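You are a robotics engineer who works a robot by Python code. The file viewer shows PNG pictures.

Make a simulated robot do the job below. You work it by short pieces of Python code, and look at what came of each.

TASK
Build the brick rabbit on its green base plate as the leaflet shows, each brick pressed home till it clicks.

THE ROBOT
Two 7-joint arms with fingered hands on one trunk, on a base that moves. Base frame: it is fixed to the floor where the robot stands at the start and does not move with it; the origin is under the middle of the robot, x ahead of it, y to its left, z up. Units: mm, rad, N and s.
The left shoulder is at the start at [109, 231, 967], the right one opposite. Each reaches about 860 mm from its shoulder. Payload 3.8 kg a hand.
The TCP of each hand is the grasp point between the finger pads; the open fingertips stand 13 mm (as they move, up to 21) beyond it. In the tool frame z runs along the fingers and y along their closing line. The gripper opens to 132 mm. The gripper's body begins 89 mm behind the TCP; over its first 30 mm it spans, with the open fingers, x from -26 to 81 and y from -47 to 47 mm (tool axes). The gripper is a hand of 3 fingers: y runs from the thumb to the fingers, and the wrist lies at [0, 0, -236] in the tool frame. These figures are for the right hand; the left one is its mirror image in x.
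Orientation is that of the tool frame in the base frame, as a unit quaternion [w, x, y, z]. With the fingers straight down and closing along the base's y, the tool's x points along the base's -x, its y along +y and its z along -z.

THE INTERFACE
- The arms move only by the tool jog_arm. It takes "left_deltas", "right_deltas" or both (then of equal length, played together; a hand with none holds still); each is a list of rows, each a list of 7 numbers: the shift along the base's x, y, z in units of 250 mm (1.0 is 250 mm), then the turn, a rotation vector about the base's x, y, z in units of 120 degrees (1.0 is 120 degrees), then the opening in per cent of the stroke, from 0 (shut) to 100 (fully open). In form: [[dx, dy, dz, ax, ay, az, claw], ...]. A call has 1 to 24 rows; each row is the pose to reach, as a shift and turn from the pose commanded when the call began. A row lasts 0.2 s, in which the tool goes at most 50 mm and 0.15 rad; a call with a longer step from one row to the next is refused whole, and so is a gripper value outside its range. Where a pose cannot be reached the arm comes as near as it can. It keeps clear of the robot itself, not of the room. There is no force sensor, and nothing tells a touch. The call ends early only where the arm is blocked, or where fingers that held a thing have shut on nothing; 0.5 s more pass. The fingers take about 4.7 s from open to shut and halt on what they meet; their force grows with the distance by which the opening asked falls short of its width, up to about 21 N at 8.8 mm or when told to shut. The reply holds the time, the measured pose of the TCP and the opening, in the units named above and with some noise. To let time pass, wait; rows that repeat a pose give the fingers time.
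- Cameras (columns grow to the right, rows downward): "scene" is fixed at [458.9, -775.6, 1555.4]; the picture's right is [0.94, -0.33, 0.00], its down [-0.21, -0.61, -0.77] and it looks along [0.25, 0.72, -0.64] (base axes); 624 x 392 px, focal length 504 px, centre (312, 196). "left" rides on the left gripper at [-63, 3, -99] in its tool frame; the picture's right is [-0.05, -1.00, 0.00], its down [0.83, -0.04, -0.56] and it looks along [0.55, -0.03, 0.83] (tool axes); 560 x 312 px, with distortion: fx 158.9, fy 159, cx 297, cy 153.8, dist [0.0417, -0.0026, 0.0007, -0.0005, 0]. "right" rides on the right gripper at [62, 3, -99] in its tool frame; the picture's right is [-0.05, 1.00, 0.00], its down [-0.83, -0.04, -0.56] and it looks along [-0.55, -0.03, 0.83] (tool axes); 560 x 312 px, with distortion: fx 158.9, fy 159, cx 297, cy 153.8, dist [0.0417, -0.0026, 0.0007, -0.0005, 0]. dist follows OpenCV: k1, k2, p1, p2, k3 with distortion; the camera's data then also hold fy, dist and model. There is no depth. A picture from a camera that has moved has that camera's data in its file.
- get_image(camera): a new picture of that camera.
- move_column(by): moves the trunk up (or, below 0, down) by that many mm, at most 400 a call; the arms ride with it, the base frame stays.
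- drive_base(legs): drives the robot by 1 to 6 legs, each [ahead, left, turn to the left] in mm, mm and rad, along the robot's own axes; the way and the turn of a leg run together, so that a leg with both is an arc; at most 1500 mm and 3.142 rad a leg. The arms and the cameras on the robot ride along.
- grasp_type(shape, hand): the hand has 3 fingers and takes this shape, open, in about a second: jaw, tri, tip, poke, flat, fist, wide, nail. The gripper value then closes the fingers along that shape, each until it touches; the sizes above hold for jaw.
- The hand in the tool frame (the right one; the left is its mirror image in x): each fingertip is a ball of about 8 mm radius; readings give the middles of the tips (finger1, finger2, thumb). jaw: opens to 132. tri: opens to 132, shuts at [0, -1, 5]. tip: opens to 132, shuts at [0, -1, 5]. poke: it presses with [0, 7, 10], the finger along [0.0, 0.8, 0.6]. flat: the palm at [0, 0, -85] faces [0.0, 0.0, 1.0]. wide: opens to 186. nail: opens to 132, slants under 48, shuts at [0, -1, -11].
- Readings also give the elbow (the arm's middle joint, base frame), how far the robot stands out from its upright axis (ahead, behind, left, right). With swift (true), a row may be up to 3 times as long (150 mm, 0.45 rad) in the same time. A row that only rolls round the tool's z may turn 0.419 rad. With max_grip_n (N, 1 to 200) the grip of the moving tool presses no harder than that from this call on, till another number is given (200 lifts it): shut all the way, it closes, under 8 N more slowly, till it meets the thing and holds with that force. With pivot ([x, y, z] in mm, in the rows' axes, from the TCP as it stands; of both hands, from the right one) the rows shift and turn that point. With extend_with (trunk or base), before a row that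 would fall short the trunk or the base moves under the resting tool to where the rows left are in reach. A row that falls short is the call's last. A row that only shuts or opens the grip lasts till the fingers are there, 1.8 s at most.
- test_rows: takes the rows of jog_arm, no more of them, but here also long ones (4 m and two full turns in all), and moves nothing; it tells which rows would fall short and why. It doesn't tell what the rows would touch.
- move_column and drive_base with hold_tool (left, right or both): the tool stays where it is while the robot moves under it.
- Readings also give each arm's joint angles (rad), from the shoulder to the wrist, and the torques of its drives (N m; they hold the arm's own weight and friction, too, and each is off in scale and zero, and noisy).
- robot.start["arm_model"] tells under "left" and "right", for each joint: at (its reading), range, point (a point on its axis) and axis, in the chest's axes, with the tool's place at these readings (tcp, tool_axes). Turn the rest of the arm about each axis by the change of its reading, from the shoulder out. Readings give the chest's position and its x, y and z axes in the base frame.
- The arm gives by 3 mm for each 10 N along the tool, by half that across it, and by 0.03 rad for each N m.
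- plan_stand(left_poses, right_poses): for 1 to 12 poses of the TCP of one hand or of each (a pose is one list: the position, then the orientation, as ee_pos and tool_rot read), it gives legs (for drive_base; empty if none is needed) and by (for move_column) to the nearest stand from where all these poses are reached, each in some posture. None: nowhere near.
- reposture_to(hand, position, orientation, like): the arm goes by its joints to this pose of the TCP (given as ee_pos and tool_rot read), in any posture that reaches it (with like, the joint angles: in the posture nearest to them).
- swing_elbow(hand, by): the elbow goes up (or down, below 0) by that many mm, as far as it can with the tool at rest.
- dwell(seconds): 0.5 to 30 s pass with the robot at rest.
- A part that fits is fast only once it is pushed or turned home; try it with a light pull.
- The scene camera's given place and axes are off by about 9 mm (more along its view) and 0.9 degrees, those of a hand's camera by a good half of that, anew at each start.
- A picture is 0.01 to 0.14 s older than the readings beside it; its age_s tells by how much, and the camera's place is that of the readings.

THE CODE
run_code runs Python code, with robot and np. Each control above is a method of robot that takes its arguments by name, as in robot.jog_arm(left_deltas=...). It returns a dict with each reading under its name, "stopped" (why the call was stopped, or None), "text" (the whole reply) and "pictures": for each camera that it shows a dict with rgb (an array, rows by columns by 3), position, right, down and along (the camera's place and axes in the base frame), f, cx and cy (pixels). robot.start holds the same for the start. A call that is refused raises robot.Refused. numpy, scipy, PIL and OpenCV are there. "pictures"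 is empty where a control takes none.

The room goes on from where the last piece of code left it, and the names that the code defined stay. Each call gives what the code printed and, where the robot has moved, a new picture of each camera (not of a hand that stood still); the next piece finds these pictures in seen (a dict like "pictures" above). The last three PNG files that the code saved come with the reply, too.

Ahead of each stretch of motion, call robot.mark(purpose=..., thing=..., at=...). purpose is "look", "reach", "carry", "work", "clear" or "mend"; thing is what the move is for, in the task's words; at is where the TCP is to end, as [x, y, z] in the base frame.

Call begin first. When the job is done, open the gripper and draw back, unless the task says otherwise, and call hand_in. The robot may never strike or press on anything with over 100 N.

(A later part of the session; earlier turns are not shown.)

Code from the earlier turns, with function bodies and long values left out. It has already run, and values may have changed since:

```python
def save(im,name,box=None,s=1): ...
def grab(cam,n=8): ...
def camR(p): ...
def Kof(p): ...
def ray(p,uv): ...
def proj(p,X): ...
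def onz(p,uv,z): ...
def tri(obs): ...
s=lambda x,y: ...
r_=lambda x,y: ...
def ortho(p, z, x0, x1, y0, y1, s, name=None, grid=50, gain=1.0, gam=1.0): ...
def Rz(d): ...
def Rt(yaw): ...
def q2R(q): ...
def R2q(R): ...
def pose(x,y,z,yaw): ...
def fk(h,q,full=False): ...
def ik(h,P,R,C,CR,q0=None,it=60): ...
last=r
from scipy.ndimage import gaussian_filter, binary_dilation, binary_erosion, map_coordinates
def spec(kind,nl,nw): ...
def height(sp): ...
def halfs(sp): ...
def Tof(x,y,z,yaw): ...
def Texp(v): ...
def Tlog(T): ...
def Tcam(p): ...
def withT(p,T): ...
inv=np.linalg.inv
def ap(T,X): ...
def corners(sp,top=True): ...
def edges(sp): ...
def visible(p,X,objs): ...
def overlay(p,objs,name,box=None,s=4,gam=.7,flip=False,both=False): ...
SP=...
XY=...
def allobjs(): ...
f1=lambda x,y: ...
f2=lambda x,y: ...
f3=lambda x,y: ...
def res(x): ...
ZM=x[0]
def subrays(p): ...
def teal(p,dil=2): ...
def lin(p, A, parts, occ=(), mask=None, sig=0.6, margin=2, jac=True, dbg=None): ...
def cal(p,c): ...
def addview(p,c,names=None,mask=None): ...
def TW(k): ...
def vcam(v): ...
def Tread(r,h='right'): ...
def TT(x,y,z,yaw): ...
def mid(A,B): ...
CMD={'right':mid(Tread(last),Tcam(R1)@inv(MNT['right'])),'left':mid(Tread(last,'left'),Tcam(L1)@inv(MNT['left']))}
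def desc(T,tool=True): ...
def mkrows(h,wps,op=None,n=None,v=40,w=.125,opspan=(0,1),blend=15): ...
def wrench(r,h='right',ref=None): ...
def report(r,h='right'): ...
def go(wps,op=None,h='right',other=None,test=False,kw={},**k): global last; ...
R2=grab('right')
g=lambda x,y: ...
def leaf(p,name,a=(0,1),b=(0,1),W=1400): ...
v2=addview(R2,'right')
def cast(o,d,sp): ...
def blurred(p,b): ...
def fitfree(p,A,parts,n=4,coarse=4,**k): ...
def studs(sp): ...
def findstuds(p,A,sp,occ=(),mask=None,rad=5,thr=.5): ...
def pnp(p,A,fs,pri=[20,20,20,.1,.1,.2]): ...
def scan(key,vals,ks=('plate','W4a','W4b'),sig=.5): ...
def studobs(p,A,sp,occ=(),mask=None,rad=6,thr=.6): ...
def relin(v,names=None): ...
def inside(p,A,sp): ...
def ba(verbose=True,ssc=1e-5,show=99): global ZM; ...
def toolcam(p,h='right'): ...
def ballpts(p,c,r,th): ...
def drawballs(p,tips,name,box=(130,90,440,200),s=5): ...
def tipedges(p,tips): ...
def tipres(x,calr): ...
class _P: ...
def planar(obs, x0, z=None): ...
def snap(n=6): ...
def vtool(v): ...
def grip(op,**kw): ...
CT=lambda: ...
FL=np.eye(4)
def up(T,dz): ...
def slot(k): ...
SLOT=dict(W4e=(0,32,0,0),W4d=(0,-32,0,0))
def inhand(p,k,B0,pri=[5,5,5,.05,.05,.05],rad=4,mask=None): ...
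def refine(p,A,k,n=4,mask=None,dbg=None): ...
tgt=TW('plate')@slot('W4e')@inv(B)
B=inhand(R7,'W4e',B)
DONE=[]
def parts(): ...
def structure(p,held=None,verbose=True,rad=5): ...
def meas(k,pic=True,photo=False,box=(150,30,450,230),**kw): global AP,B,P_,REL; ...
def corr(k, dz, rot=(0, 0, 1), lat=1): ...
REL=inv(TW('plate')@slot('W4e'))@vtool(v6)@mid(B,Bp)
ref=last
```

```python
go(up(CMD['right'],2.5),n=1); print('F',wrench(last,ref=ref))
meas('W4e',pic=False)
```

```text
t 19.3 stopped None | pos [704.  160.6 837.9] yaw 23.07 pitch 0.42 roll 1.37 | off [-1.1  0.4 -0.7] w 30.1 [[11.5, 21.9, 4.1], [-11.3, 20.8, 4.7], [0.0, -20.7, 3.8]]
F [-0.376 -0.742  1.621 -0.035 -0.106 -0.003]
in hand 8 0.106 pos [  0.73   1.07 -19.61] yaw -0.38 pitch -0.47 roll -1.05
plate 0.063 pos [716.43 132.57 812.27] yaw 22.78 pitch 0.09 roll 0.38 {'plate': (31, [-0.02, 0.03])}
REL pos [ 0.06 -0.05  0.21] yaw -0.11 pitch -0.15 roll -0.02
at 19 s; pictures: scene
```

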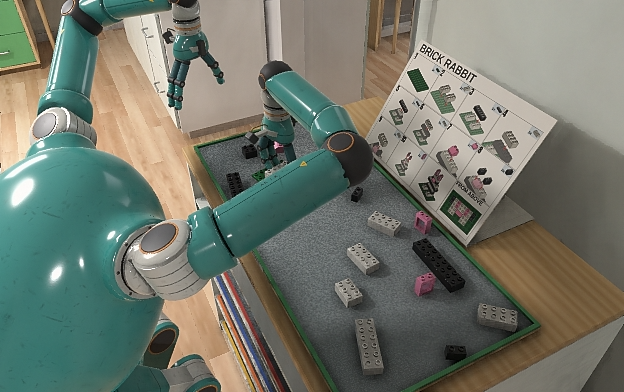

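```python
def flat(T): return Tof(T[0,3],T[1,3],ZM,np.degrees(np.arctan2(T[1,0],T[0,0])))
def locate(k,pic=True,rad=6,box=(190,50,410,210),photo=False):
    global P_,AL
    P_=snap(); Tc=Tcam(cal(P_,'right')); A=A0=inv(Tc)@TW(k); m=teal(P_,1)
    for rd in (rad,2):
        fs=findstuds(P_,A,SP[k],mask=m,rad=rd,thr=.7)
        if len(fs)<2: overlay(withT(P_,np.eye(4)),[(SP[k],A)],'r.png',None,2.7); raise RuntimeError('not found')
        A,e=pnp(P_,A0,fs,[10,10,.5,.003,.003,.2])
    if photo:
        for i in range(4):
            o=lin(P_,A,[(SP[k],np.eye(4))],mask=m,sig=.5); W=inv(o['C']); Q=np.diag(1/np.array([10,10,.5,.003,.003,.2])**2)
            A=A@Texp(np.linalg.solve(W+Q,W@o['d']+Q@Tlog(inv(A)@A0)))
    AL=A; print(k,len(fs),round(e,3),desc(Tc@A,False),'map',XY[k]); print('to tool',desc(FL@CT()@A,False))
    if pic: overlay(withT(P_,np.eye(4)),[(SP[k],A)],'r.png',box,5)
    return CMD['right']@CT()@A   # in command coordinates
def yawof(T): return np.degrees(np.arctan2(T[1,0],T[0,0]))
def here(): return CMD['right'][:3,3].round().tolist()
robot.mark(purpose='clear',thing='first foot',at=[705,160,880])
go(up(CMD['right'],-3.2),n=1); grip(46)
DONE.append('W4e'); P_=snap(); PL=flat(Tcam(cal(P_,'right'))@structure(P_))
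x,y,a=XY['W4d']
robot.mark(purpose='reach',thing='white 2x4 brick (second foot)',at=[round(x),round(y),829])
go([up(CMD['right'],45),TT(780,0,895,5),TT(x-10,y+20,890,a),TT(x,y,ZM+45,a)],48)
TB=locate('W4d')
v7=addview(P_,'right',['W4d','K8','K2b','Eb'])
for i in range(2): relin(v7); ba(i==1,show=1)
```

```text
t 19.7 stopped None | pos [706.1 159.7 835.5] yaw 23.07 pitch 0.26 roll 1.57 | off [ 1.  -0.5  0.1] w 30.1 [[11.5, 21.9, 4.1], [-11.3, 20.8, 4.7], [0.0, -20.7, 3.8]]
t 20.8 stopped None | pos [704.8 161.4 834.2] yaw 22.96 pitch 0.31 roll 1.35 | off [-0.3  1.2 -1.2] w 45.8 [[12.1, 29.5, 4.5], [-13.3, 30.0, 5.9], [0.1, -30.9, 4.3]]
plate 0.084 pos [717.57 133.1  809.68] yaw 22.70 pitch -0.18 roll -0.11 {'plate': (33, [-0.04, 0.0]), 'W4e': (8, [0.07, 0.08])}
t 25.4 stopped None | pos [ 947.5 -363.9  855.7] yaw -35.28 pitch -0.29 roll -0.15 | off [-0.5  1.2  0.1] w 47.6 [[12.8, 31.7, 6.4], [-11.8, 32.1, 5.4], [0.5, -32.8, 4.5]]
W4d 8 0.065 pos [ 948.32 -365.77  810.19] yaw -35.72 pitch 0.02 roll -0.00 map [ 948.009 -365.11   -35.379]
to tool pos [  1.91  -1.04 -45.17] yaw -0.46 pitch 0.26 roll 0.18
rms 0.79 ZM 810.50+-0.83 dPH,scale% [-0.  0.] [0.001 0.001]
rms 0.79 ZM 810.50+-0.83 dPH,scale% [-0.  0.] [0.001 0.001]
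scene [0.21 1.13 1.85 7.16 0.92 4.09] [1.08 1.06 0.72 2.08 2.15 2.09]
right [ 4.13 -0.49  7.68  3.87  7.99  1.81] [0.24 0.49 0.71 0.89 0.93 1.02]
left [-0.59  4.31  0.81 -2.92  4.58 -0.36] [0.43 0.62 0.78 1.56 1.59 1.63]
right cam in tool [ 58.23    6.922 -91.942]
{'plate': [717.1, 132.9, 22.6], 'W4a': [915.4, 34.6, 62.7], 'W4b': [866.0, -79.3, -55.1], 'W4c': [782.2, -156.6, -77.6], 'W4d': [947.7, -365.4, -35.6], 'W3': [722.1, -225.9, -82.7], 'W6': [710.1, -341.8, 75.6], 'K8': [914.0, -219.6, -84.6], 'K6': [594.8, 147.1, 87.8], 'K2a': [850.9, 30.8, 42.7], 'K2b': [840.0, -402.9, -22.7], 'K22': [660.5, 281.9, 5.1], 'S': [733.7, 279.6, -10.5], 'Ea': [939.7, -112.9, -72.3], 'Eb': [859.6, -263.1, 5.4], 'W4e': [890.6, 93.5, 70.8]}
right [ 0.07  0.26 -0.84  2.41 -0.52 -1.08] {'K2b': 4.7} {'W4d': (8, 0.08)}
at 25 s; pictures: scene, right, r.png
```

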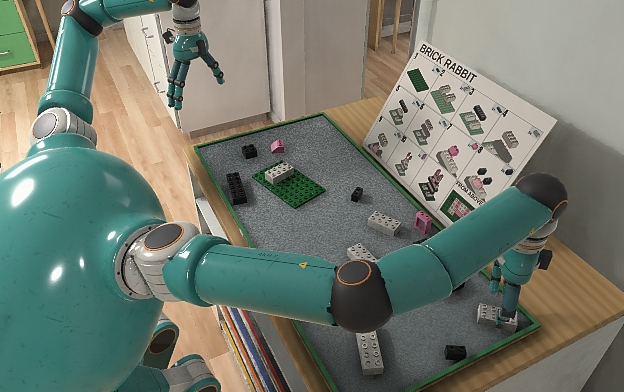

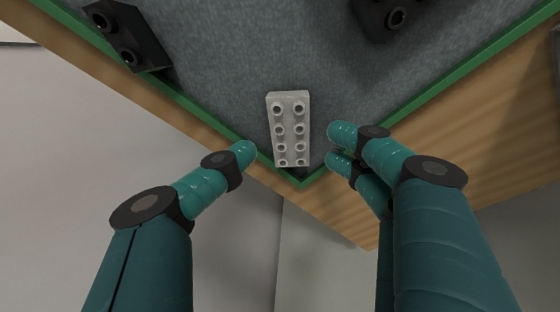

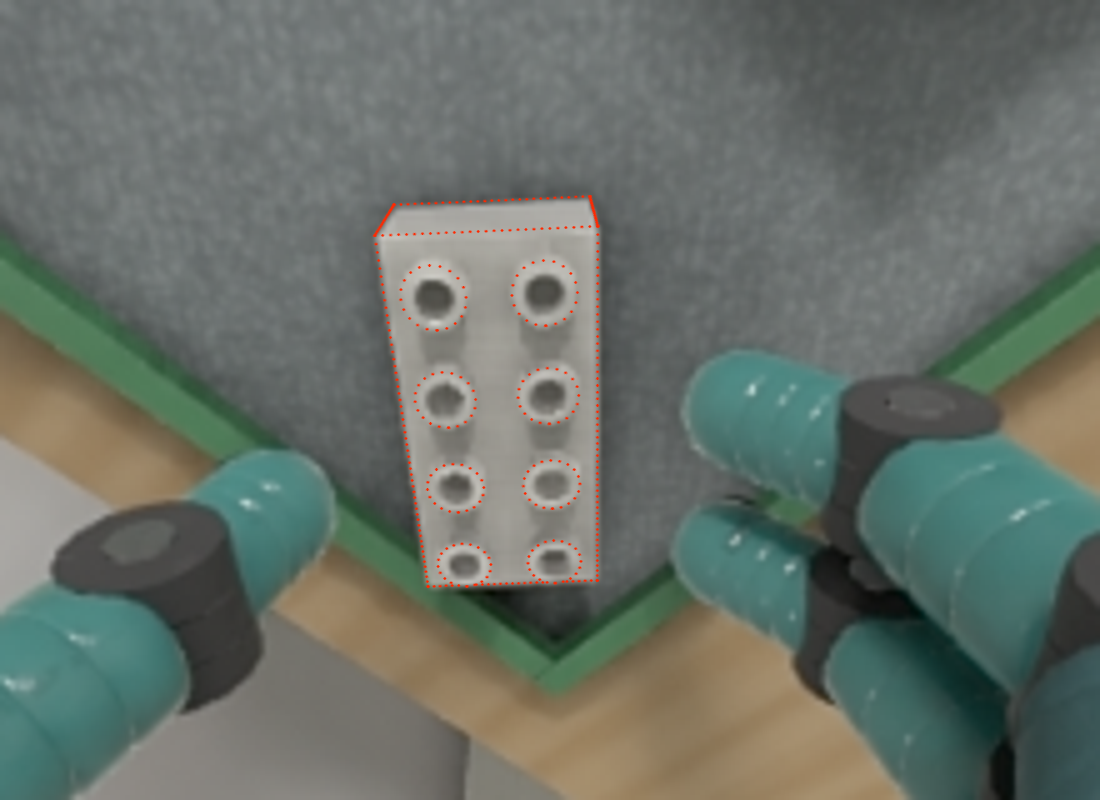

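```python
q=toolcam(P_)
for n,uv,x in [('f1 dist 48',(373.5,130.3),20),('f1 dist 30',(357.5,130),20),('th 48',(217.5,157.5),9),('th 30',(234.5,156.5),9),('f1 mid 30',(421,164),22)]:
    d=ray(q,uv)[0]; print(n,(q['position']+d*(x-q['position'][0])/d[0]).round(1))
def grasp(k,TB,h=18.7,dx=0,dy=-.7,turn=0,op=20,**kw):
    global B
    c=TB[:3,3]+Rz(yawof(TB)+turn)@[dx,dy,h]; T=TT(*c,yawof(TB)+turn)
    go(T,n=3); grip(op)
    B=inhand(snap(),k,inv(T)@TB,**kw)
def target(k): return PL@slot(k)@inv(B)
grasp('W4d',TB)
tgt=target('W4d'); print(desc(tgt))
assert 27<last['right_gripper_width']<33
robot.mark(purpose='carry',thing='white 2x4 brick (second foot)',at=tgt[:3,3].round().tolist())
go([up(CMD['right'],65),TT(860,-200,900,-15),up(tgt,45),up(tgt,9)])
ref=last; meas('W4d')
```

```text
f1 dist 48 [ 20.   45.9 -15.1]
f1 dist 30 [ 20.   38.  -13.8]
th 48 [  9.  -39.6 -17.6]
th 30 [  9.  -30.2 -17.4]
f1 mid 30 [ 22.   48.6 -47.1]
t 26.4 stopped None | pos [ 948.9 -366.8  828.7] yaw -35.75 pitch -0.07 roll -0.22 | off [ 0.4  0.8 -0.4] w 47.6 [[12.8, 31.7, 6.4], [-11.8, 32.1, 5.4], [0.5, -32.8, 4.5]]
t 27.5 stopped None | pos [ 948.9 -366.7  829.1] yaw -35.75 pitch -0.18 roll -0.18 | off [ 0.4  0.9 -0. ] w 28.3 [[12.4, 21.3, 4.8], [-12.7, 21.5, 5.0], [0.1, -21.4, 3.3]]
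in hand 8 0.063 pos [ -0.36   0.55 -18.38] yaw -0.43 pitch 0.10 roll -0.04
pos [730.43 103.19 835.39] yaw 23.13 pitch -0.10 roll 0.04
t 31.7 stopped None | pos [728.3 103.9 844.1] yaw 22.96 pitch -0.11 roll -0.02 | off [-2.1  0.7 -0.3] w 28.3 [[12.4, 21.3, 4.8], [-12.7, 21.5, 5.0], [0.1, -21.4, 3.3]]
in hand 8 0.118 pos [  0.08   0.53 -18.5 ] yaw -0.63 pitch -0.23 roll -0.60
plate 0.058 pos [716.55 132.03 810.37] yaw 22.66 pitch -0.20 roll -0.10 {'plate': (16, [-0.0, -0.01]), 'W4e': (3, [0.0, -0.03])}
REL pos [0.15 1.2  9.25] yaw -0.32 pitch -0.07 roll -0.53
at 32 s; pictures: scene, right, r.png
```

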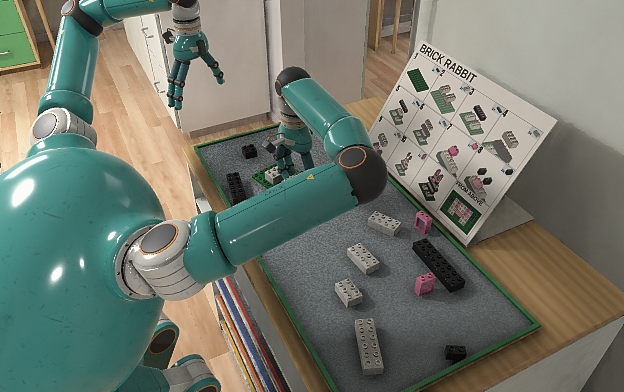

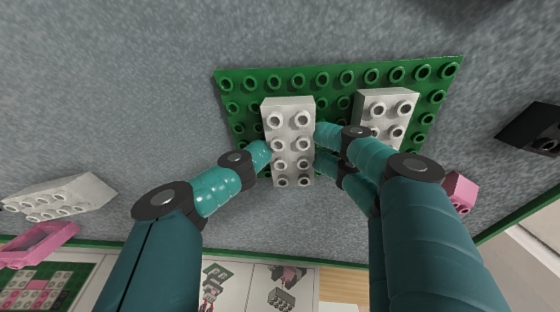

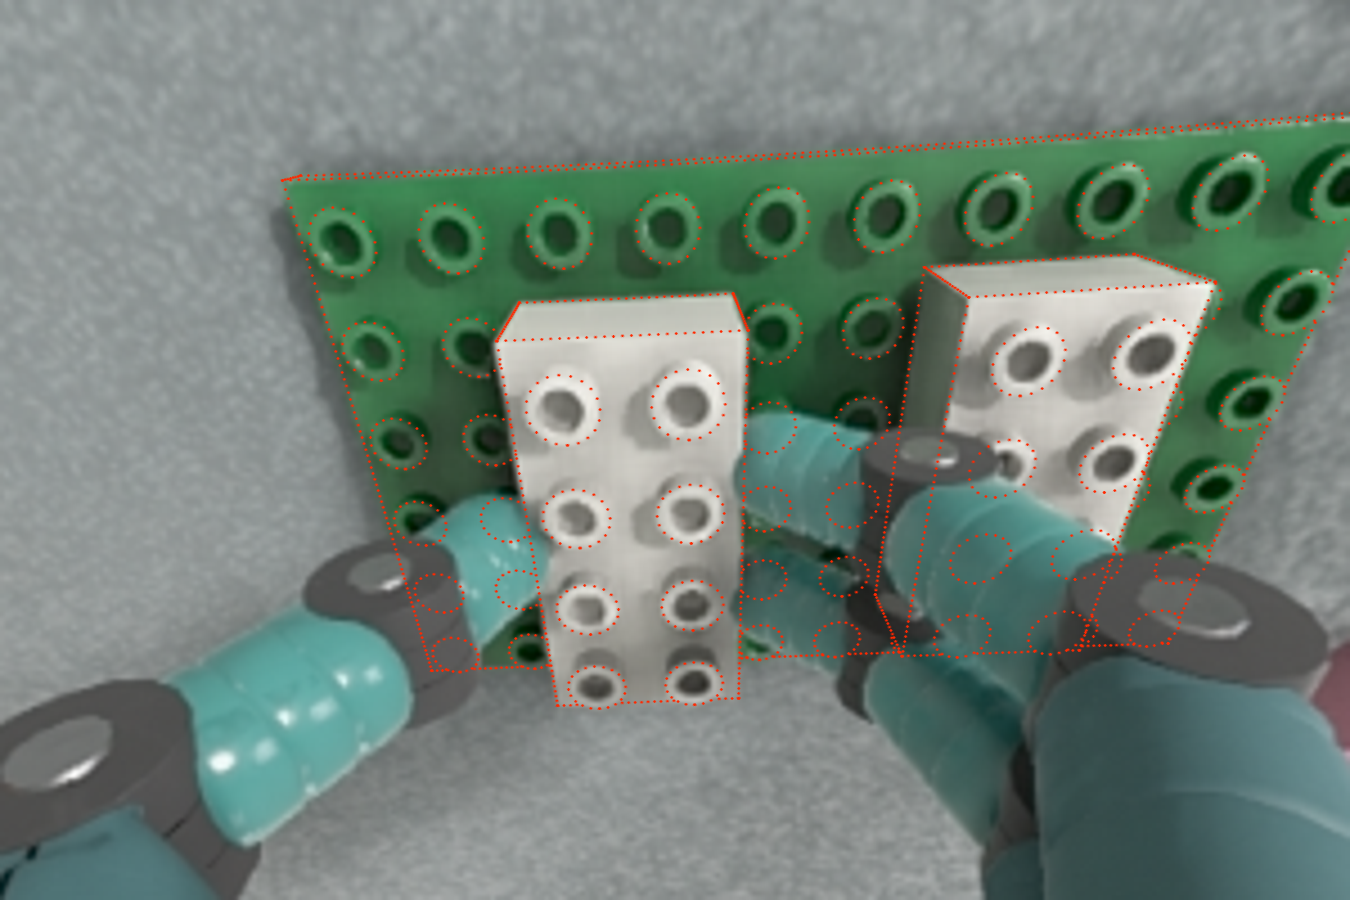

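```python
def aligned(tol=.6): return np.hypot(*REL[:2,3])<tol and abs(yawof(REL))<.7
go(corr('W4d',3.8-REL[2,3]),n=2); meas('W4d',pic=False)
if aligned():
    robot.mark(purpose='work',thing='press the second foot home',at=tgt[:3,3].round().tolist())
    ZS=CMD['right'][2,3]-REL[2,3]
    go(corr('W4d',-REL[2,3]-13),n=5); print('F',wrench(last,ref=ref)); meas('W4d')
```

```text
t 32.4 stopped None | pos [729.9 102.8 838.8] yaw 23.54 pitch 0.11 roll 0.02 | off [-0.9  0.8 -0.1] w 28.3 [[12.4, 21.3, 4.8], [-12.7, 21.5, 5.0], [0.1, -21.4, 3.3]]
in hand 8 0.124 pos [  0.04   0.54 -18.45] yaw -0.66 pitch -0.20 roll -0.55
plate 0.057 pos [717.05 132.36 810.12] yaw 22.72 pitch -0.10 roll 0.02 {'plate': (18, [-0.0, -0.01]), 'W4e': (3, [0.06, -0.06])}
REL pos [ 0.16 -0.31  4.12] yaw 0.11 pitch -0.03 roll -0.55
t 33.7 stopped None | pos [728.8 104.4 832.7] yaw 23.32 pitch -0.38 roll 0.16 | off [-1.7  2.2 10.9] w 30.0 [[12.4, 21.0, 4.1], [-12.1, 19.8, 3.8], [0.1, -21.4, 3.3]]
F [  2.761   4.825 -20.77   -0.079  -0.218  -0.006]
in hand 8 0.138 pos [ -0.38  -0.07 -16.54] yaw -0.84 pitch 0.07 roll -0.55
plate 0.084 pos [716.01 133.   809.71] yaw 22.65 pitch -0.10 roll 0.07 {'plate': (20, [-0.03, -0.04]), 'W4e': (3, [0.17, -0.03])}
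REL pos [ 0.06 -0.07  0.14] yaw -0.12 pitch -0.22 roll -0.41
at 34 s; pictures: scene, right, r.png
```

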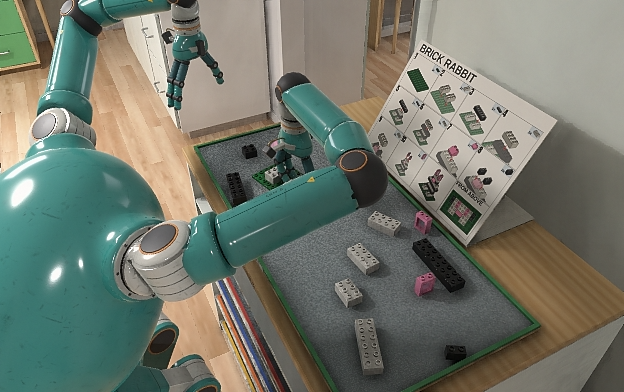

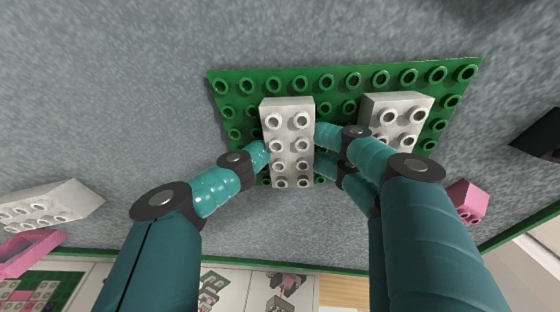

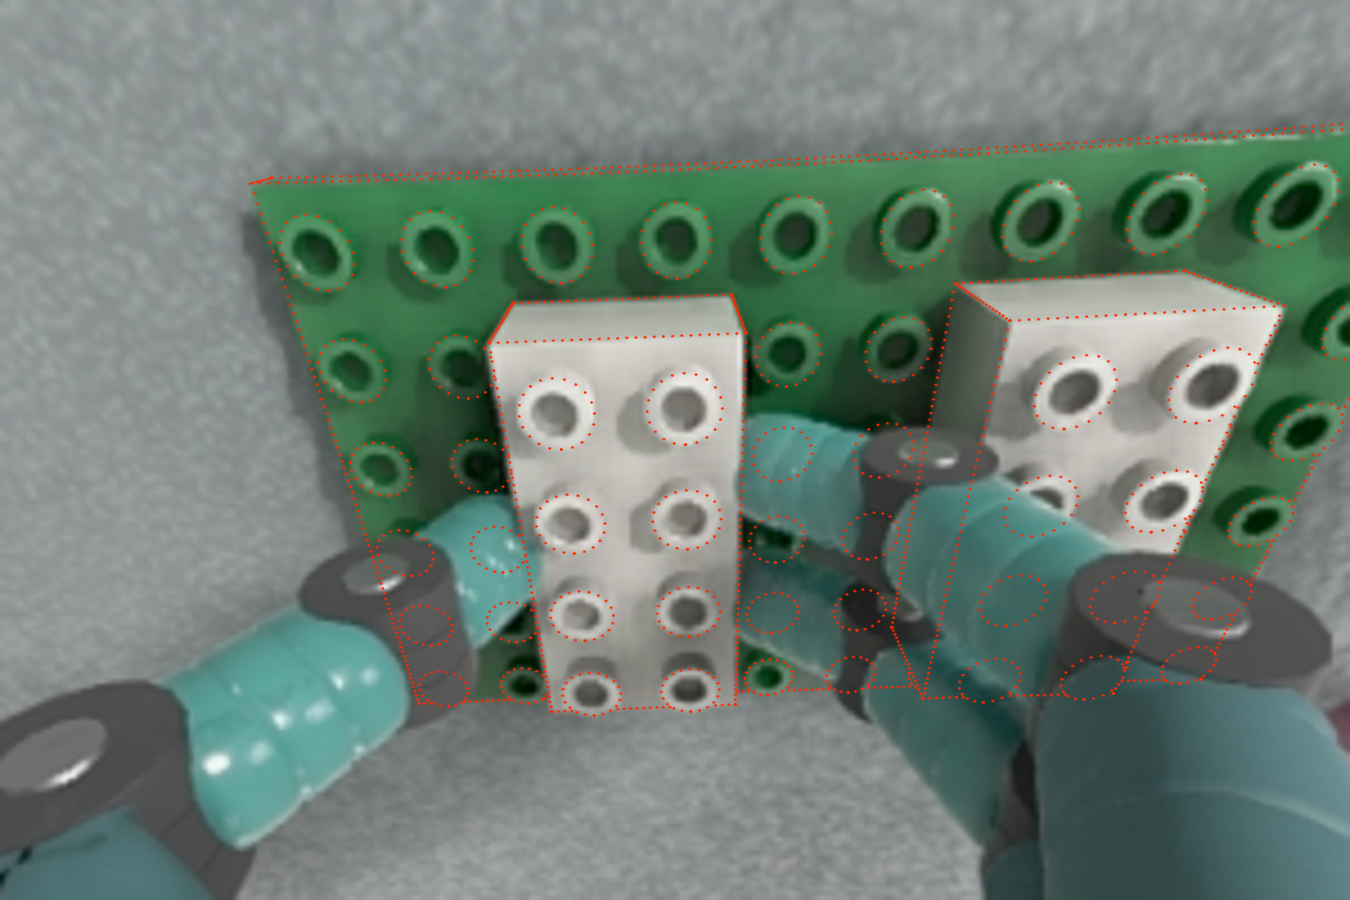

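```python
def toz(z): T=CMD['right'].copy(); T[2,3]=z; return T
robot.mark(purpose='work',thing='light pull on the second foot',at=tgt[:3,3].round().tolist())
go(toz(ZS+2.3),n=3); meas('W4d',pic=False)
q=withT(R2,vcam(v2)); n_=Rz(8)@[1,0,0]; ss=np.arange(940,985,.5)
prof=[]
for s1 in ss:
    X=np.array([n_*s1+Rz(8)@[0,t,0]+[0,0,ZM] for t in np.arange(-200,-140,2.)]); uv=proj(q,X)
    prof.append([map_coordinates(R2['rgb'][...,c],[uv[:,1],uv[:,0]],order=1).mean() for c in range(3)])
print(q['position']@n_,q['position'][2]-ZM)
print(np.c_[ss,prof].round(1)[::2])
```

```text
t 34.8 stopped None | pos [730.2 103.5 837.7] yaw 23.43 pitch 0.11 roll 0.02 | off [-0.3  1.3  0.6] w 29.4 [[12.4, 21.0, 4.1], [-11.3, 21.4, 4.5], [0.1, -21.4, 3.3]]
in hand 8 0.065 pos [ -0.12   0.05 -18.07] yaw -0.60 pitch 0.16 roll -0.65
plate 0.074 pos [717.11 132.77 812.76] yaw 23.03 pitch 0.43 roll -0.19 {'plate': (21, [-0.01, -0.02]), 'W4e': (3, [0.08, -0.03])}
REL pos [ 0.1  -0.08  0.09] yaw -0.12 pitch -0.19 roll -0.44
826.4220362854054 196.81009035488046
[[940.   71.7  75.7  74.8]
 [941.   68.4  72.4  71.4]
 [942.   65.   69.4  68. ]
 [943.   62.1  67.8  65.3]
 [944.   58.5  66.8  61.9]
 [945.   52.4  65.2  56.4]
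 [946.   43.5  62.   48.2]
 [947.   35.9  60.   41.3]
 [948.   33.3  62.3  39.3]
 [949.   37.9  70.7  44.3]
 [950.   45.9  81.3  52.5]
 [951.   49.8  86.9  56.4]
 [952.   49.3  87.4  56. ]
 [953.   48.7  86.8  55.1]
 [954.   49.3  86.4  55.1]
 [955.   51.6  85.8  55.7]
 [956.   53.9  82.5  54.8]
 [957.   49.7  70.2  45.8]
 [958.   39.8  51.   30.3]
 [959.   34.7  37.5  20.2]
 [960.   35.9  32.5  17.7]
 [961.   38.2  31.3  18.2]
 [962.   39.2  30.9  18.6]
 [963.   39.1  30.4  18.8]
 [964.   38.2  29.8  18.7]
 [965.   37.4  29.5  19. ]
 [966.   41.8  34.6  24.9]
 [967.   59.2  52.8  43.9]
 [968.   86.8  81.4  73. ]
 [969.  108.9 104.8  96.8]
 [970.  118.2 115.7 107.9]
 [971.  118.4 118.  110.3]
 [972.  115.5 117.5 109.9]
 [973.  112.2 117.  109.4]
 [974.  109.1 116.6 109.1]
 [975.  104.9 115.  107.6]
 [976.   97.4 109.8 102.4]
 [977.   91.4 105.9  98.5]
 [978.   93.4 109.7 102.3]
 [979.   97.2 115.2 107.9]
 [980.   97.4 116.9 109.5]
 [981.   95.6 116.4 109. ]
 [982.   94.  115.9 108.6]
 [983.   92.7 115.6 108.2]
 [984.   91.7 115.3 107.9]]
at 35 s; pictures: scene, right
```

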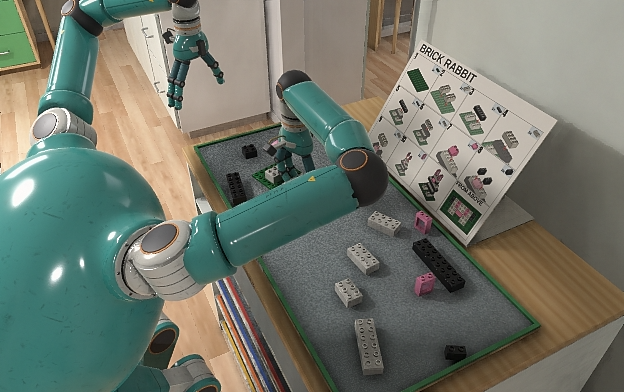

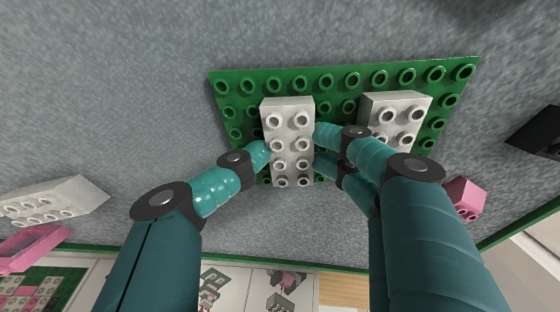

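```python
def release(k,op=44):
    global P_,PL
    robot.mark(purpose='clear',thing=NAME[k],at=up(CMD['right'],35)[:3,3].round().tolist())
    go(toz(ZS-.8),n=1); grip(op)
    DONE.append(k); P_=snap(); PL=flat(Tcam(cal(P_,'right'))@structure(P_))
NAME=dict(W4d='white 2x4 brick (second foot)',K6='black 2x6 brick (step 3)',W4c='white 2x4 brick (step 4)',K8='black 2x8 brick (step 5)',W6='white 2x6 brick (step 6)',S='pink slope brick (nose)',K2a='black 1x2 brick (first eye)',K2b='black 1x2 brick (second eye)',W4b='white 2x4 brick (step 9)',Ea='pink window brick (first ear)',Eb='pink window brick (second ear)')
SLOT.update(K6=(16,0,1,90),W4c=(16,0,2,90),K8=(16,0,3,90),W6=(16,0,4,90),S=(0,0,5,0),K2a=(16,24,5,0),K2b=(16,-24,5,0),W4b=(16,0,6,90),Ea=(16,24,7,0),Eb=(16,-24,7,0))
release('W4d',41)
x,y,a=XY['K6']
robot.mark(purpose='reach',thing=NAME['K6'],at=[round(x),round(y),830])
go([up(CMD['right'],38),TT(x+15,y-5,872,a-5),TT(x,y,ZM+43,a)],44)
TB=locate('K6')
```

```text
t 35.2 stopped None | pos [730.  103.  834.2] yaw 23.43 pitch 0.00 roll 0.00 | off [-0.5  0.8  0.2] w 29.4 [[12.4, 21.0, 4.1], [-11.3, 21.4, 4.5], [0.1, -21.4, 3.3]]
t 36.7 stopped None | pos [729.9 103.1 834.2] yaw 23.43 pitch 0.00 roll 0.00 | off [-0.6  0.9  0.2] w 41.1 [[12.1, 28.5, 4.8], [-12.4, 28.0, 4.8], [-0.2, -29.4, 4.0]]
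plate 0.108 pos [717.33 132.37 809.47] yaw 23.04 pitch -0.10 roll -0.07 {'plate': (24, [-0.03, -0.05]), 'W4e': (3, [-0.05, -0.05]), 'W4d': (8, [0.12, 0.07])}
t 39.5 stopped None | pos [594.  147.  853.7] yaw 87.89 pitch 0.08 roll -0.08 | off [-0.8 -0.1  0.2] w 44.5 [[11.7, 29.5, 5.1], [-11.7, 30.1, 5.5], [0.1, -31.0, 3.9]]
K6 12 0.054 pos [594.55 146.89 809.92] yaw 87.67 pitch -0.02 roll 0.01 map [594.789 147.077  87.779]
to tool pos [  0.13  -0.5  -44.22] yaw -0.32 pitch -0.11 roll 0.06
at 40 s; pictures: scene, right, r.png
```

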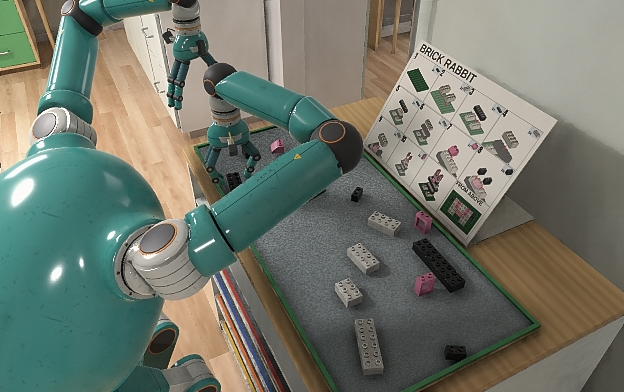

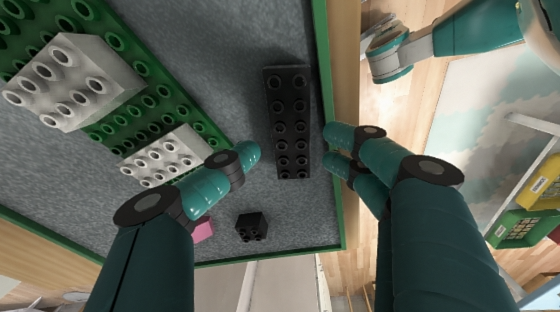

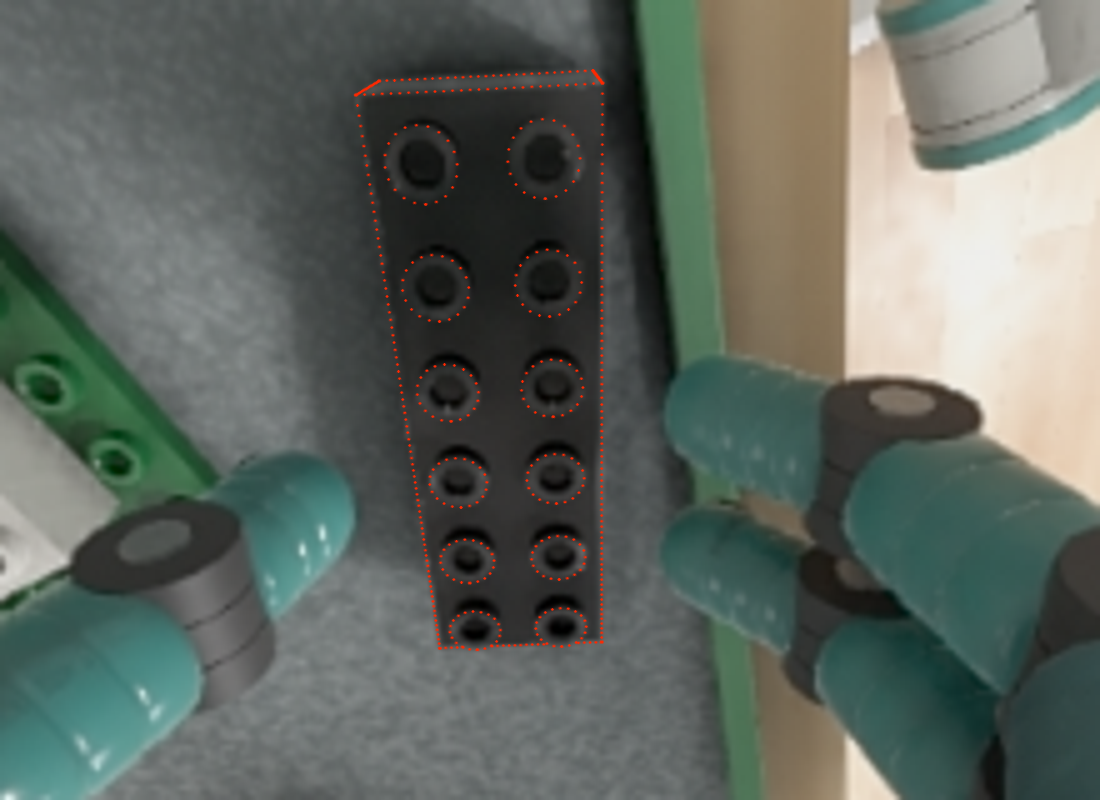

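```python
k='K6'
grasp(k,TB,h=19.7)
tgt=target(k); print(desc(tgt)); assert 27<last['right_gripper_width']<33
robot.mark(purpose='carry',thing=NAME[k],at=tgt[:3,3].round().tolist())
go([up(CMD['right'],58),up(tgt,30),up(tgt,9)],blend=10)
ref=last; meas(k,box=(150,0,450,210))
```

```text
t 40.5 stopped None | pos [596.2 149.1 828.8] yaw 87.89 pitch 0.08 roll -0.08 | off [ 0.2  1.9 -0.2] w 44.5 [[11.7, 29.5, 5.1], [-11.7, 30.1, 5.5], [0.1, -31.0, 3.9]]
t 41.8 stopped None | pos [596.  148.9 829.2] yaw 87.32 pitch 0.08 roll 0.08 | off [0.  1.7 0.2] w 31.0 [[11.9, 22.5, 3.3], [-12.6, 21.8, 5.0], [0.0, -20.9, 3.7]]
in hand 12 0.097 pos [  0.09   0.79 -19.14] yaw 0.20 pitch -0.32 roll -0.63
pos [732.97 139.03 855.23] yaw 112.84 pitch 0.32 roll 0.63
t 43.7 stopped None | pos [733.3 141.  865.3] yaw 113.00 pitch 0.54 roll 0.61 | off [0.3 2.  1.1] w 30.5 [[11.9, 22.5, 3.3], [-12.6, 21.8, 5.0], [0.0, -20.9, 3.7]]
in hand 12 0.068 pos [ -0.09   0.08 -18.99] yaw -0.17 pitch -0.29 roll -1.63
plate 0.077 pos [717.32 131.7  810.12] yaw 23.09 pitch -0.07 roll 0.05 {'plate': (14, [0.03, 0.02]), 'W4d': (4, [-0.0, -0.03])}
REL pos [ 1.43 -1.4  10.6 ] yaw -0.27 pitch 0.27 roll -0.93
at 44 s; pictures: scene, right, r.png
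```

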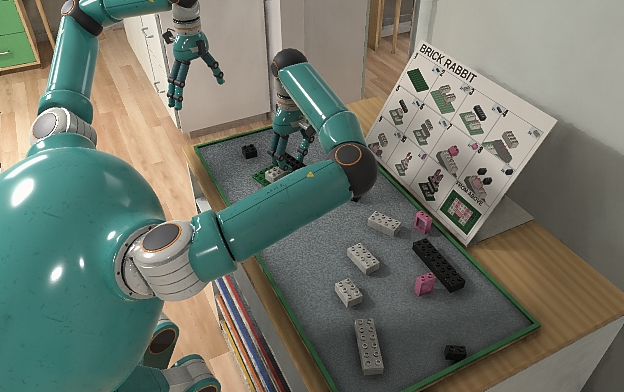

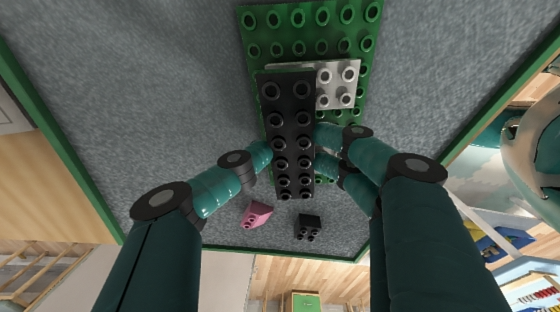

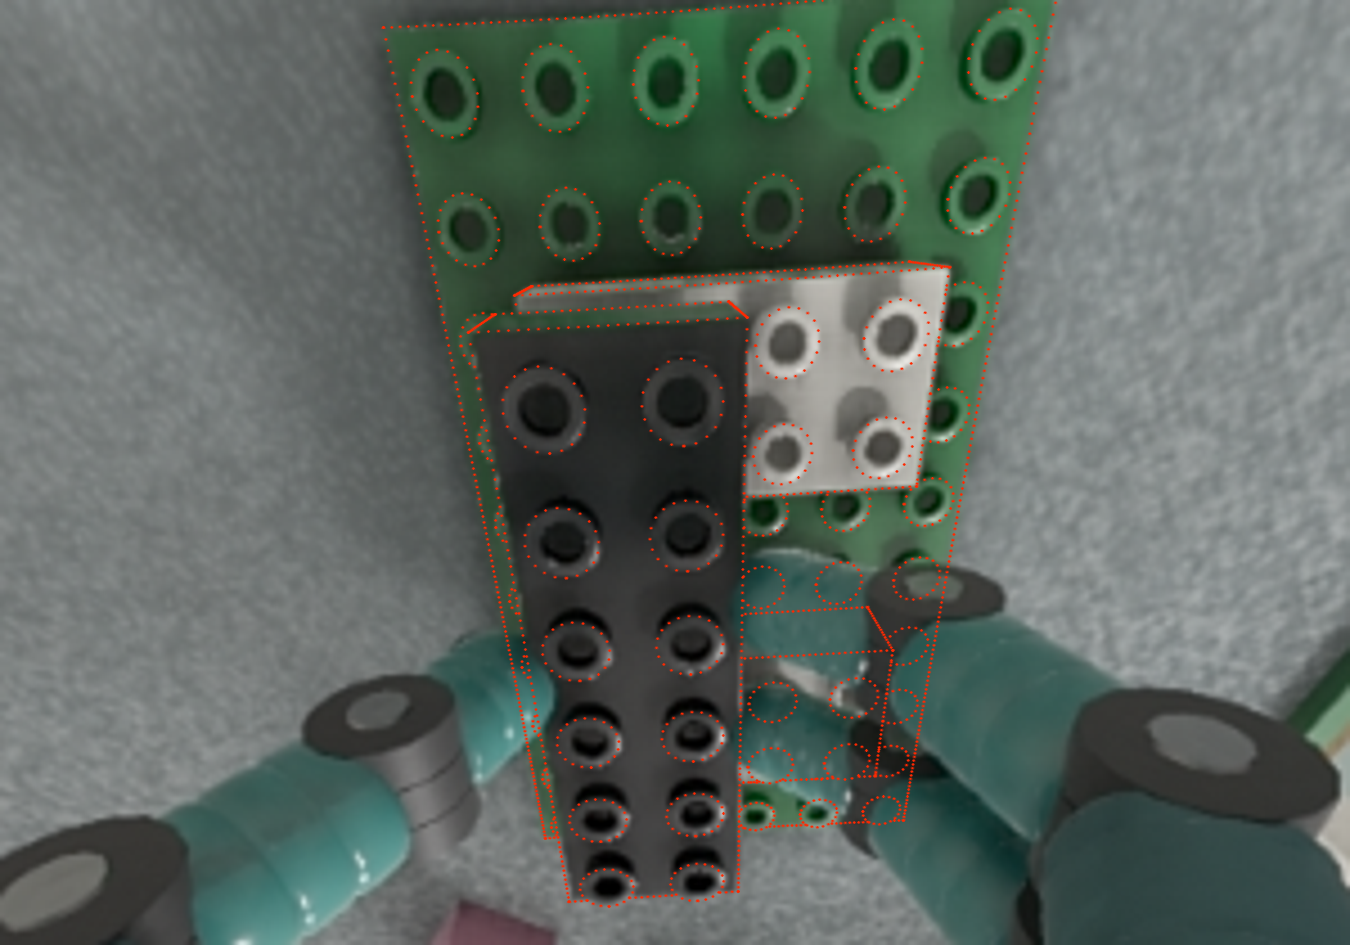

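```python
BOX=(150,0,450,210)
def press(k,over=13,**kw):
    global ZS
    robot.mark(purpose='work',thing='press home the '+NAME[k],at=tgt[:3,3].round().tolist())
    ZS=CMD['right'][2,3]-REL[2,3]
    go([corr(k,-1),corr(k,-REL[2,3]-over)],n=5,blend=0); print('F',wrench(last,ref=ref)); meas(k,box=BOX,**kw)
go(corr(k,4.2-REL[2,3],rot=(.6,.6,1)),n=2); meas(k,pic=False)
if aligned(): press(k)
```

```text
t 44.3 stopped None | pos [733.8 138.3 857.9] yaw 113.00 pitch 0.22 roll 0.95 | off [1.4 1.1 0.1] w 30.5 [[11.9, 22.5, 3.3], [-12.6, 21.8, 5.0], [0.0, -20.9, 3.7]]
in hand 12 0.073 pos [ -0.07   0.15 -19.01] yaw -0.18 pitch -0.35 roll -1.48
plate 0.066 pos [717.61 131.27 809.46] yaw 23.08 pitch 0.05 roll -0.05 {'plate': (15, [0.0, 0.02]), 'W4d': (4, [0.01, -0.03])}
REL pos [-0.57 -0.62  4.1 ] yaw -0.20 pitch -0.26 roll -0.58
at 44 s; pictures: scene, right
```

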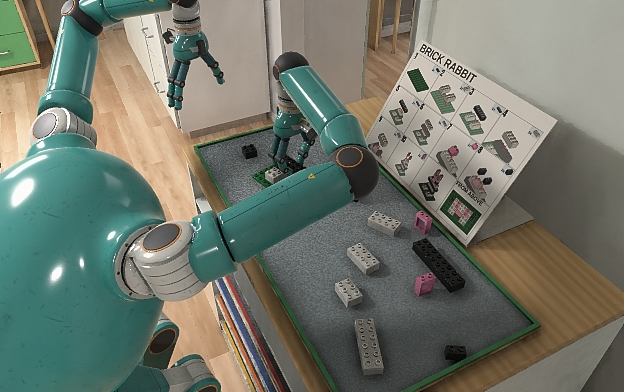

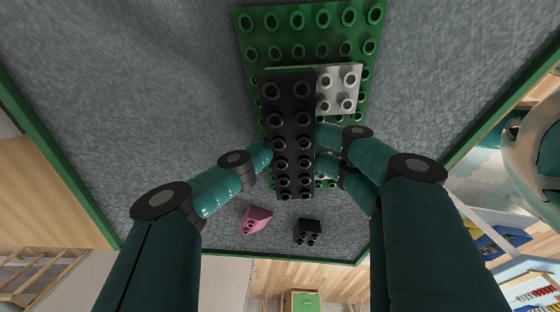

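```python
ZS0=CMD['right'][2,3]-REL[2,3]
go(corr(k,-1.2),n=1); meas(k,pic=False)
if aligned(): press(k)
```

```text
t 45.4 stopped None | pos [731.8 139.  857.8] yaw 113.35 pitch 0.09 roll 0.76 | off [0.2 1.5 1.2] w 30.4 [[11.9, 22.5, 3.3], [-11.6, 20.9, 4.9], [0.0, -20.9, 3.7]]
in hand 12 0.071 pos [ -0.2   -0.06 -18.76] yaw -0.46 pitch -0.16 roll -1.69
plate 0.078 pos [716.42 131.33 810.75] yaw 23.13 pitch 0.01 roll -0.07 {'plate': (14, [-0.03, 0.01]), 'W4d': (4, [0.02, 0.0])}
REL pos [ 0.04 -0.26  3.58] yaw -0.16 pitch -0.13 roll -0.89
t 46.6 stopped None | pos [731.5 137.7 852.4] yaw 113.41 pitch -0.10 roll 0.48 | off [ 0.1  0.4 12.3] w 31.4 [[12.4, 20.9, 4.1], [-11.3, 21.1, 4.0], [0.1, -20.4, 1.7]]
F [ -1.635   2.211 -21.551   0.027  -0.194   0.093]
in hand 12 0.087 pos [ -0.37  -0.05 -17.02] yaw -0.43 pitch 0.05 roll -1.55
plate 0.093 pos [716.55 130.13 809.78] yaw 23.15 pitch 0.01 roll -0.03 {'plate': (14, [-0.0, 0.01]), 'W4e': (1, [-0.09, -0.0]), 'W4d': (3, [0.05, -0.07])}
REL pos [ 0.08 -0.43  0.16] yaw -0.13 pitch -0.09 roll -1.04
at 47 s; pictures: scene, right, r.png
```

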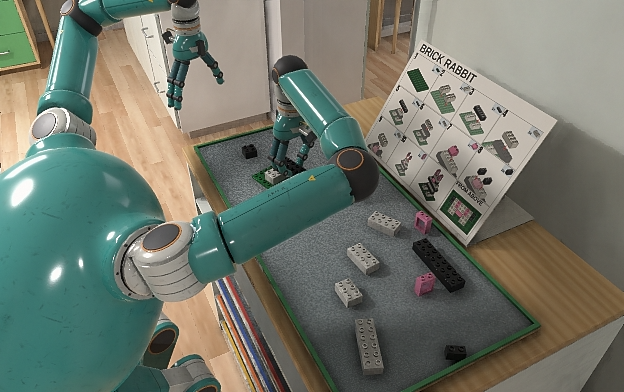

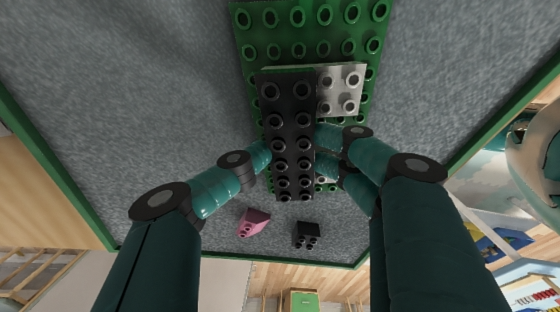

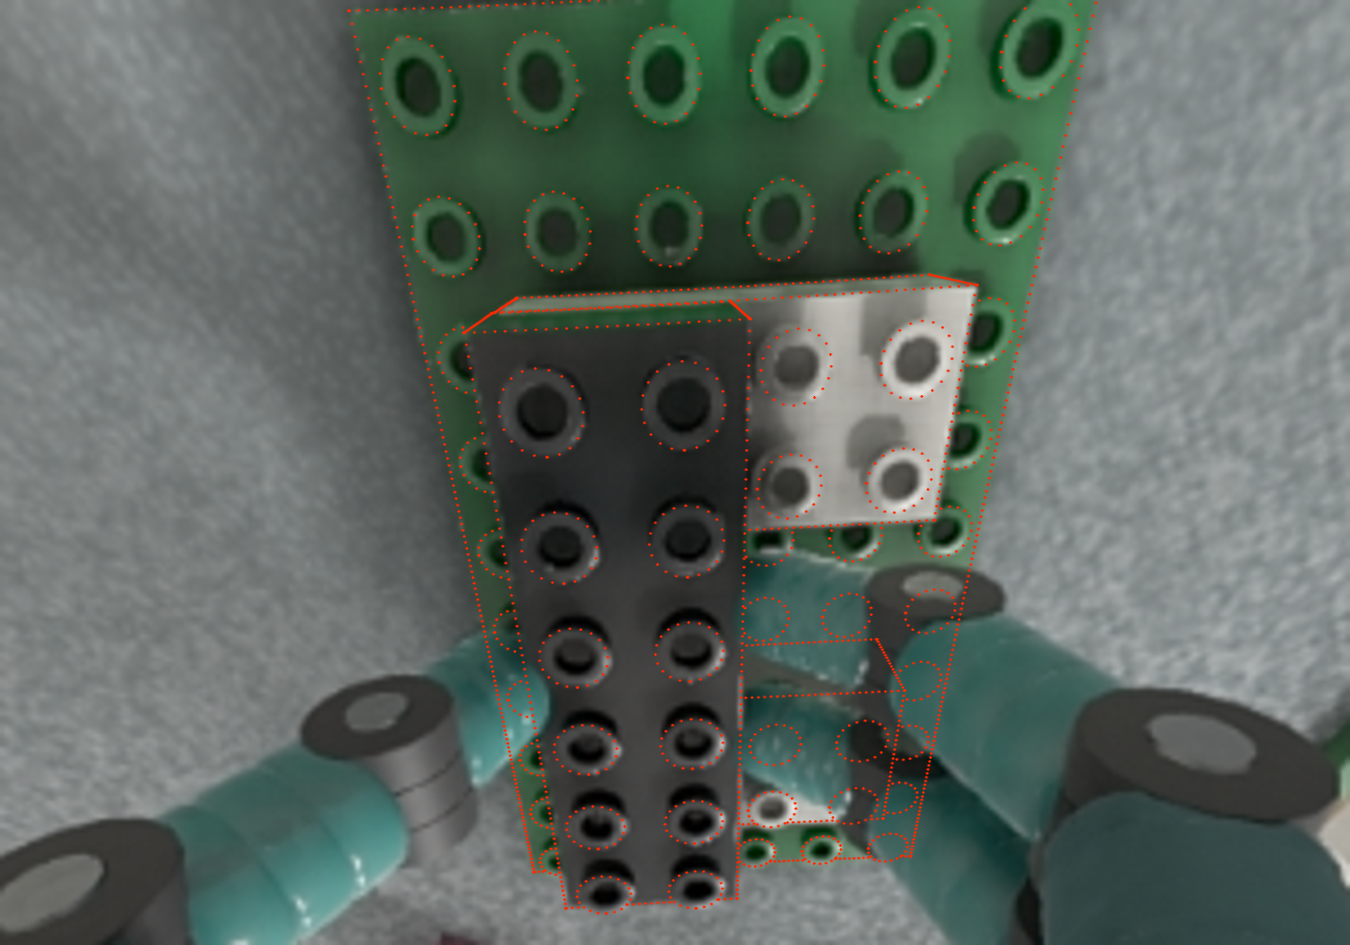

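```python
def pull(k,**kw):
    robot.mark(purpose='work',thing='light pull on the '+NAME[k],at=tgt[:3,3].round().tolist())
    go(toz(ZS+2.3),n=3); meas(k,pic=False,**kw)
    rise=(Tcam(cal(P_,'right'))@AP@slot(k))[2,3]-(PL@slot(k))[2,3]+.5; print('structure rose',round(rise,2))
    return rise>1 and abs(REL[2,3])<.8
ZS=ZS0
assert pull(k)
release(k)
k='W4c'; XY[k][2]+=180; x,y,a=XY[k]
robot.mark(purpose='reach',thing=NAME[k],at=[round(x),round(y),829])
go([up(CMD['right'],42),TT(x-5,y+30,880,a),TT(x,y,ZM+43,a)],46,blend=10)
TB=locate(k)
```

```text
t 48.1 stopped None | pos [730.7 137.9 856.7] yaw 113.51 pitch 0.06 roll 0.92 | off [-0.7  0.6  0.7] w 31.0 [[12.7, 21.3, 4.0], [-12.0, 22.4, 5.6], [0.1, -20.4, 1.7]]
in hand 12 0.104 pos [ -0.18  -0.08 -18.74] yaw -0.22 pitch -0.15 roll -1.97
plate 0.095 pos [716.56 130.69 812.03] yaw 23.42 pitch -0.36 roll -0.07 {'plate': (14, [0.01, 0.02]), 'W4e': (1, [-0.03, -0.11]), 'W4d': (4, [0.06, -0.07])}
REL pos [ 0.11 -0.35  0.04] yaw -0.10 pitch -0.13 roll -0.69
structure rose 2.14
t 48.8 stopped None | pos [733.8 138.5 853.4] yaw 113.51 pitch 0.06 roll 0.92 | off [2.4 1.2 0.5] w 31.0 [[12.0, 21.4, 4.4], [-11.4, 20.9, 4.7], [-0.4, -21.1, 2.7]]
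t 50.0 stopped None | pos [732.2 138.3 853.2] yaw 113.51 pitch 0.06 roll 0.92 | off [0.8 1.  0.3] w 44.3 [[12.8, 30.1, 4.6], [-11.6, 29.5, 5.1], [-0.7, -30.2, 3.6]]
plate 0.105 pos [717.65 130.78 810.01] yaw 23.34 pitch 0.03 roll -0.06 {'plate': (15, [0.0, 0.01]), 'W4e': (1, [-0.09, -0.14]), 'W4d': (3, [0.11, -0.08]), 'K6': (12, [-0.02, 0.06])}
t 52.6 stopped None | pos [ 783.3 -156.1  853.8] yaw 102.66 pitch 0.14 roll 0.18 | off [1.1 0.5 0.3] w 45.7 [[11.7, 31.2, 5.2], [-11.4, 29.9, 5.0], [0.1, -32.1, 4.1]]
W4c 8 0.058 pos [ 781.7  -157.32  810.33] yaw 102.60 pitch 0.01 roll -0.00 map [ 782.173 -156.593  102.36 ]
to tool pos [  0.64   1.47 -43.98] yaw -0.06 pitch -0.05 roll -0.17
at 53 s; pictures: scene, right, r.png
```

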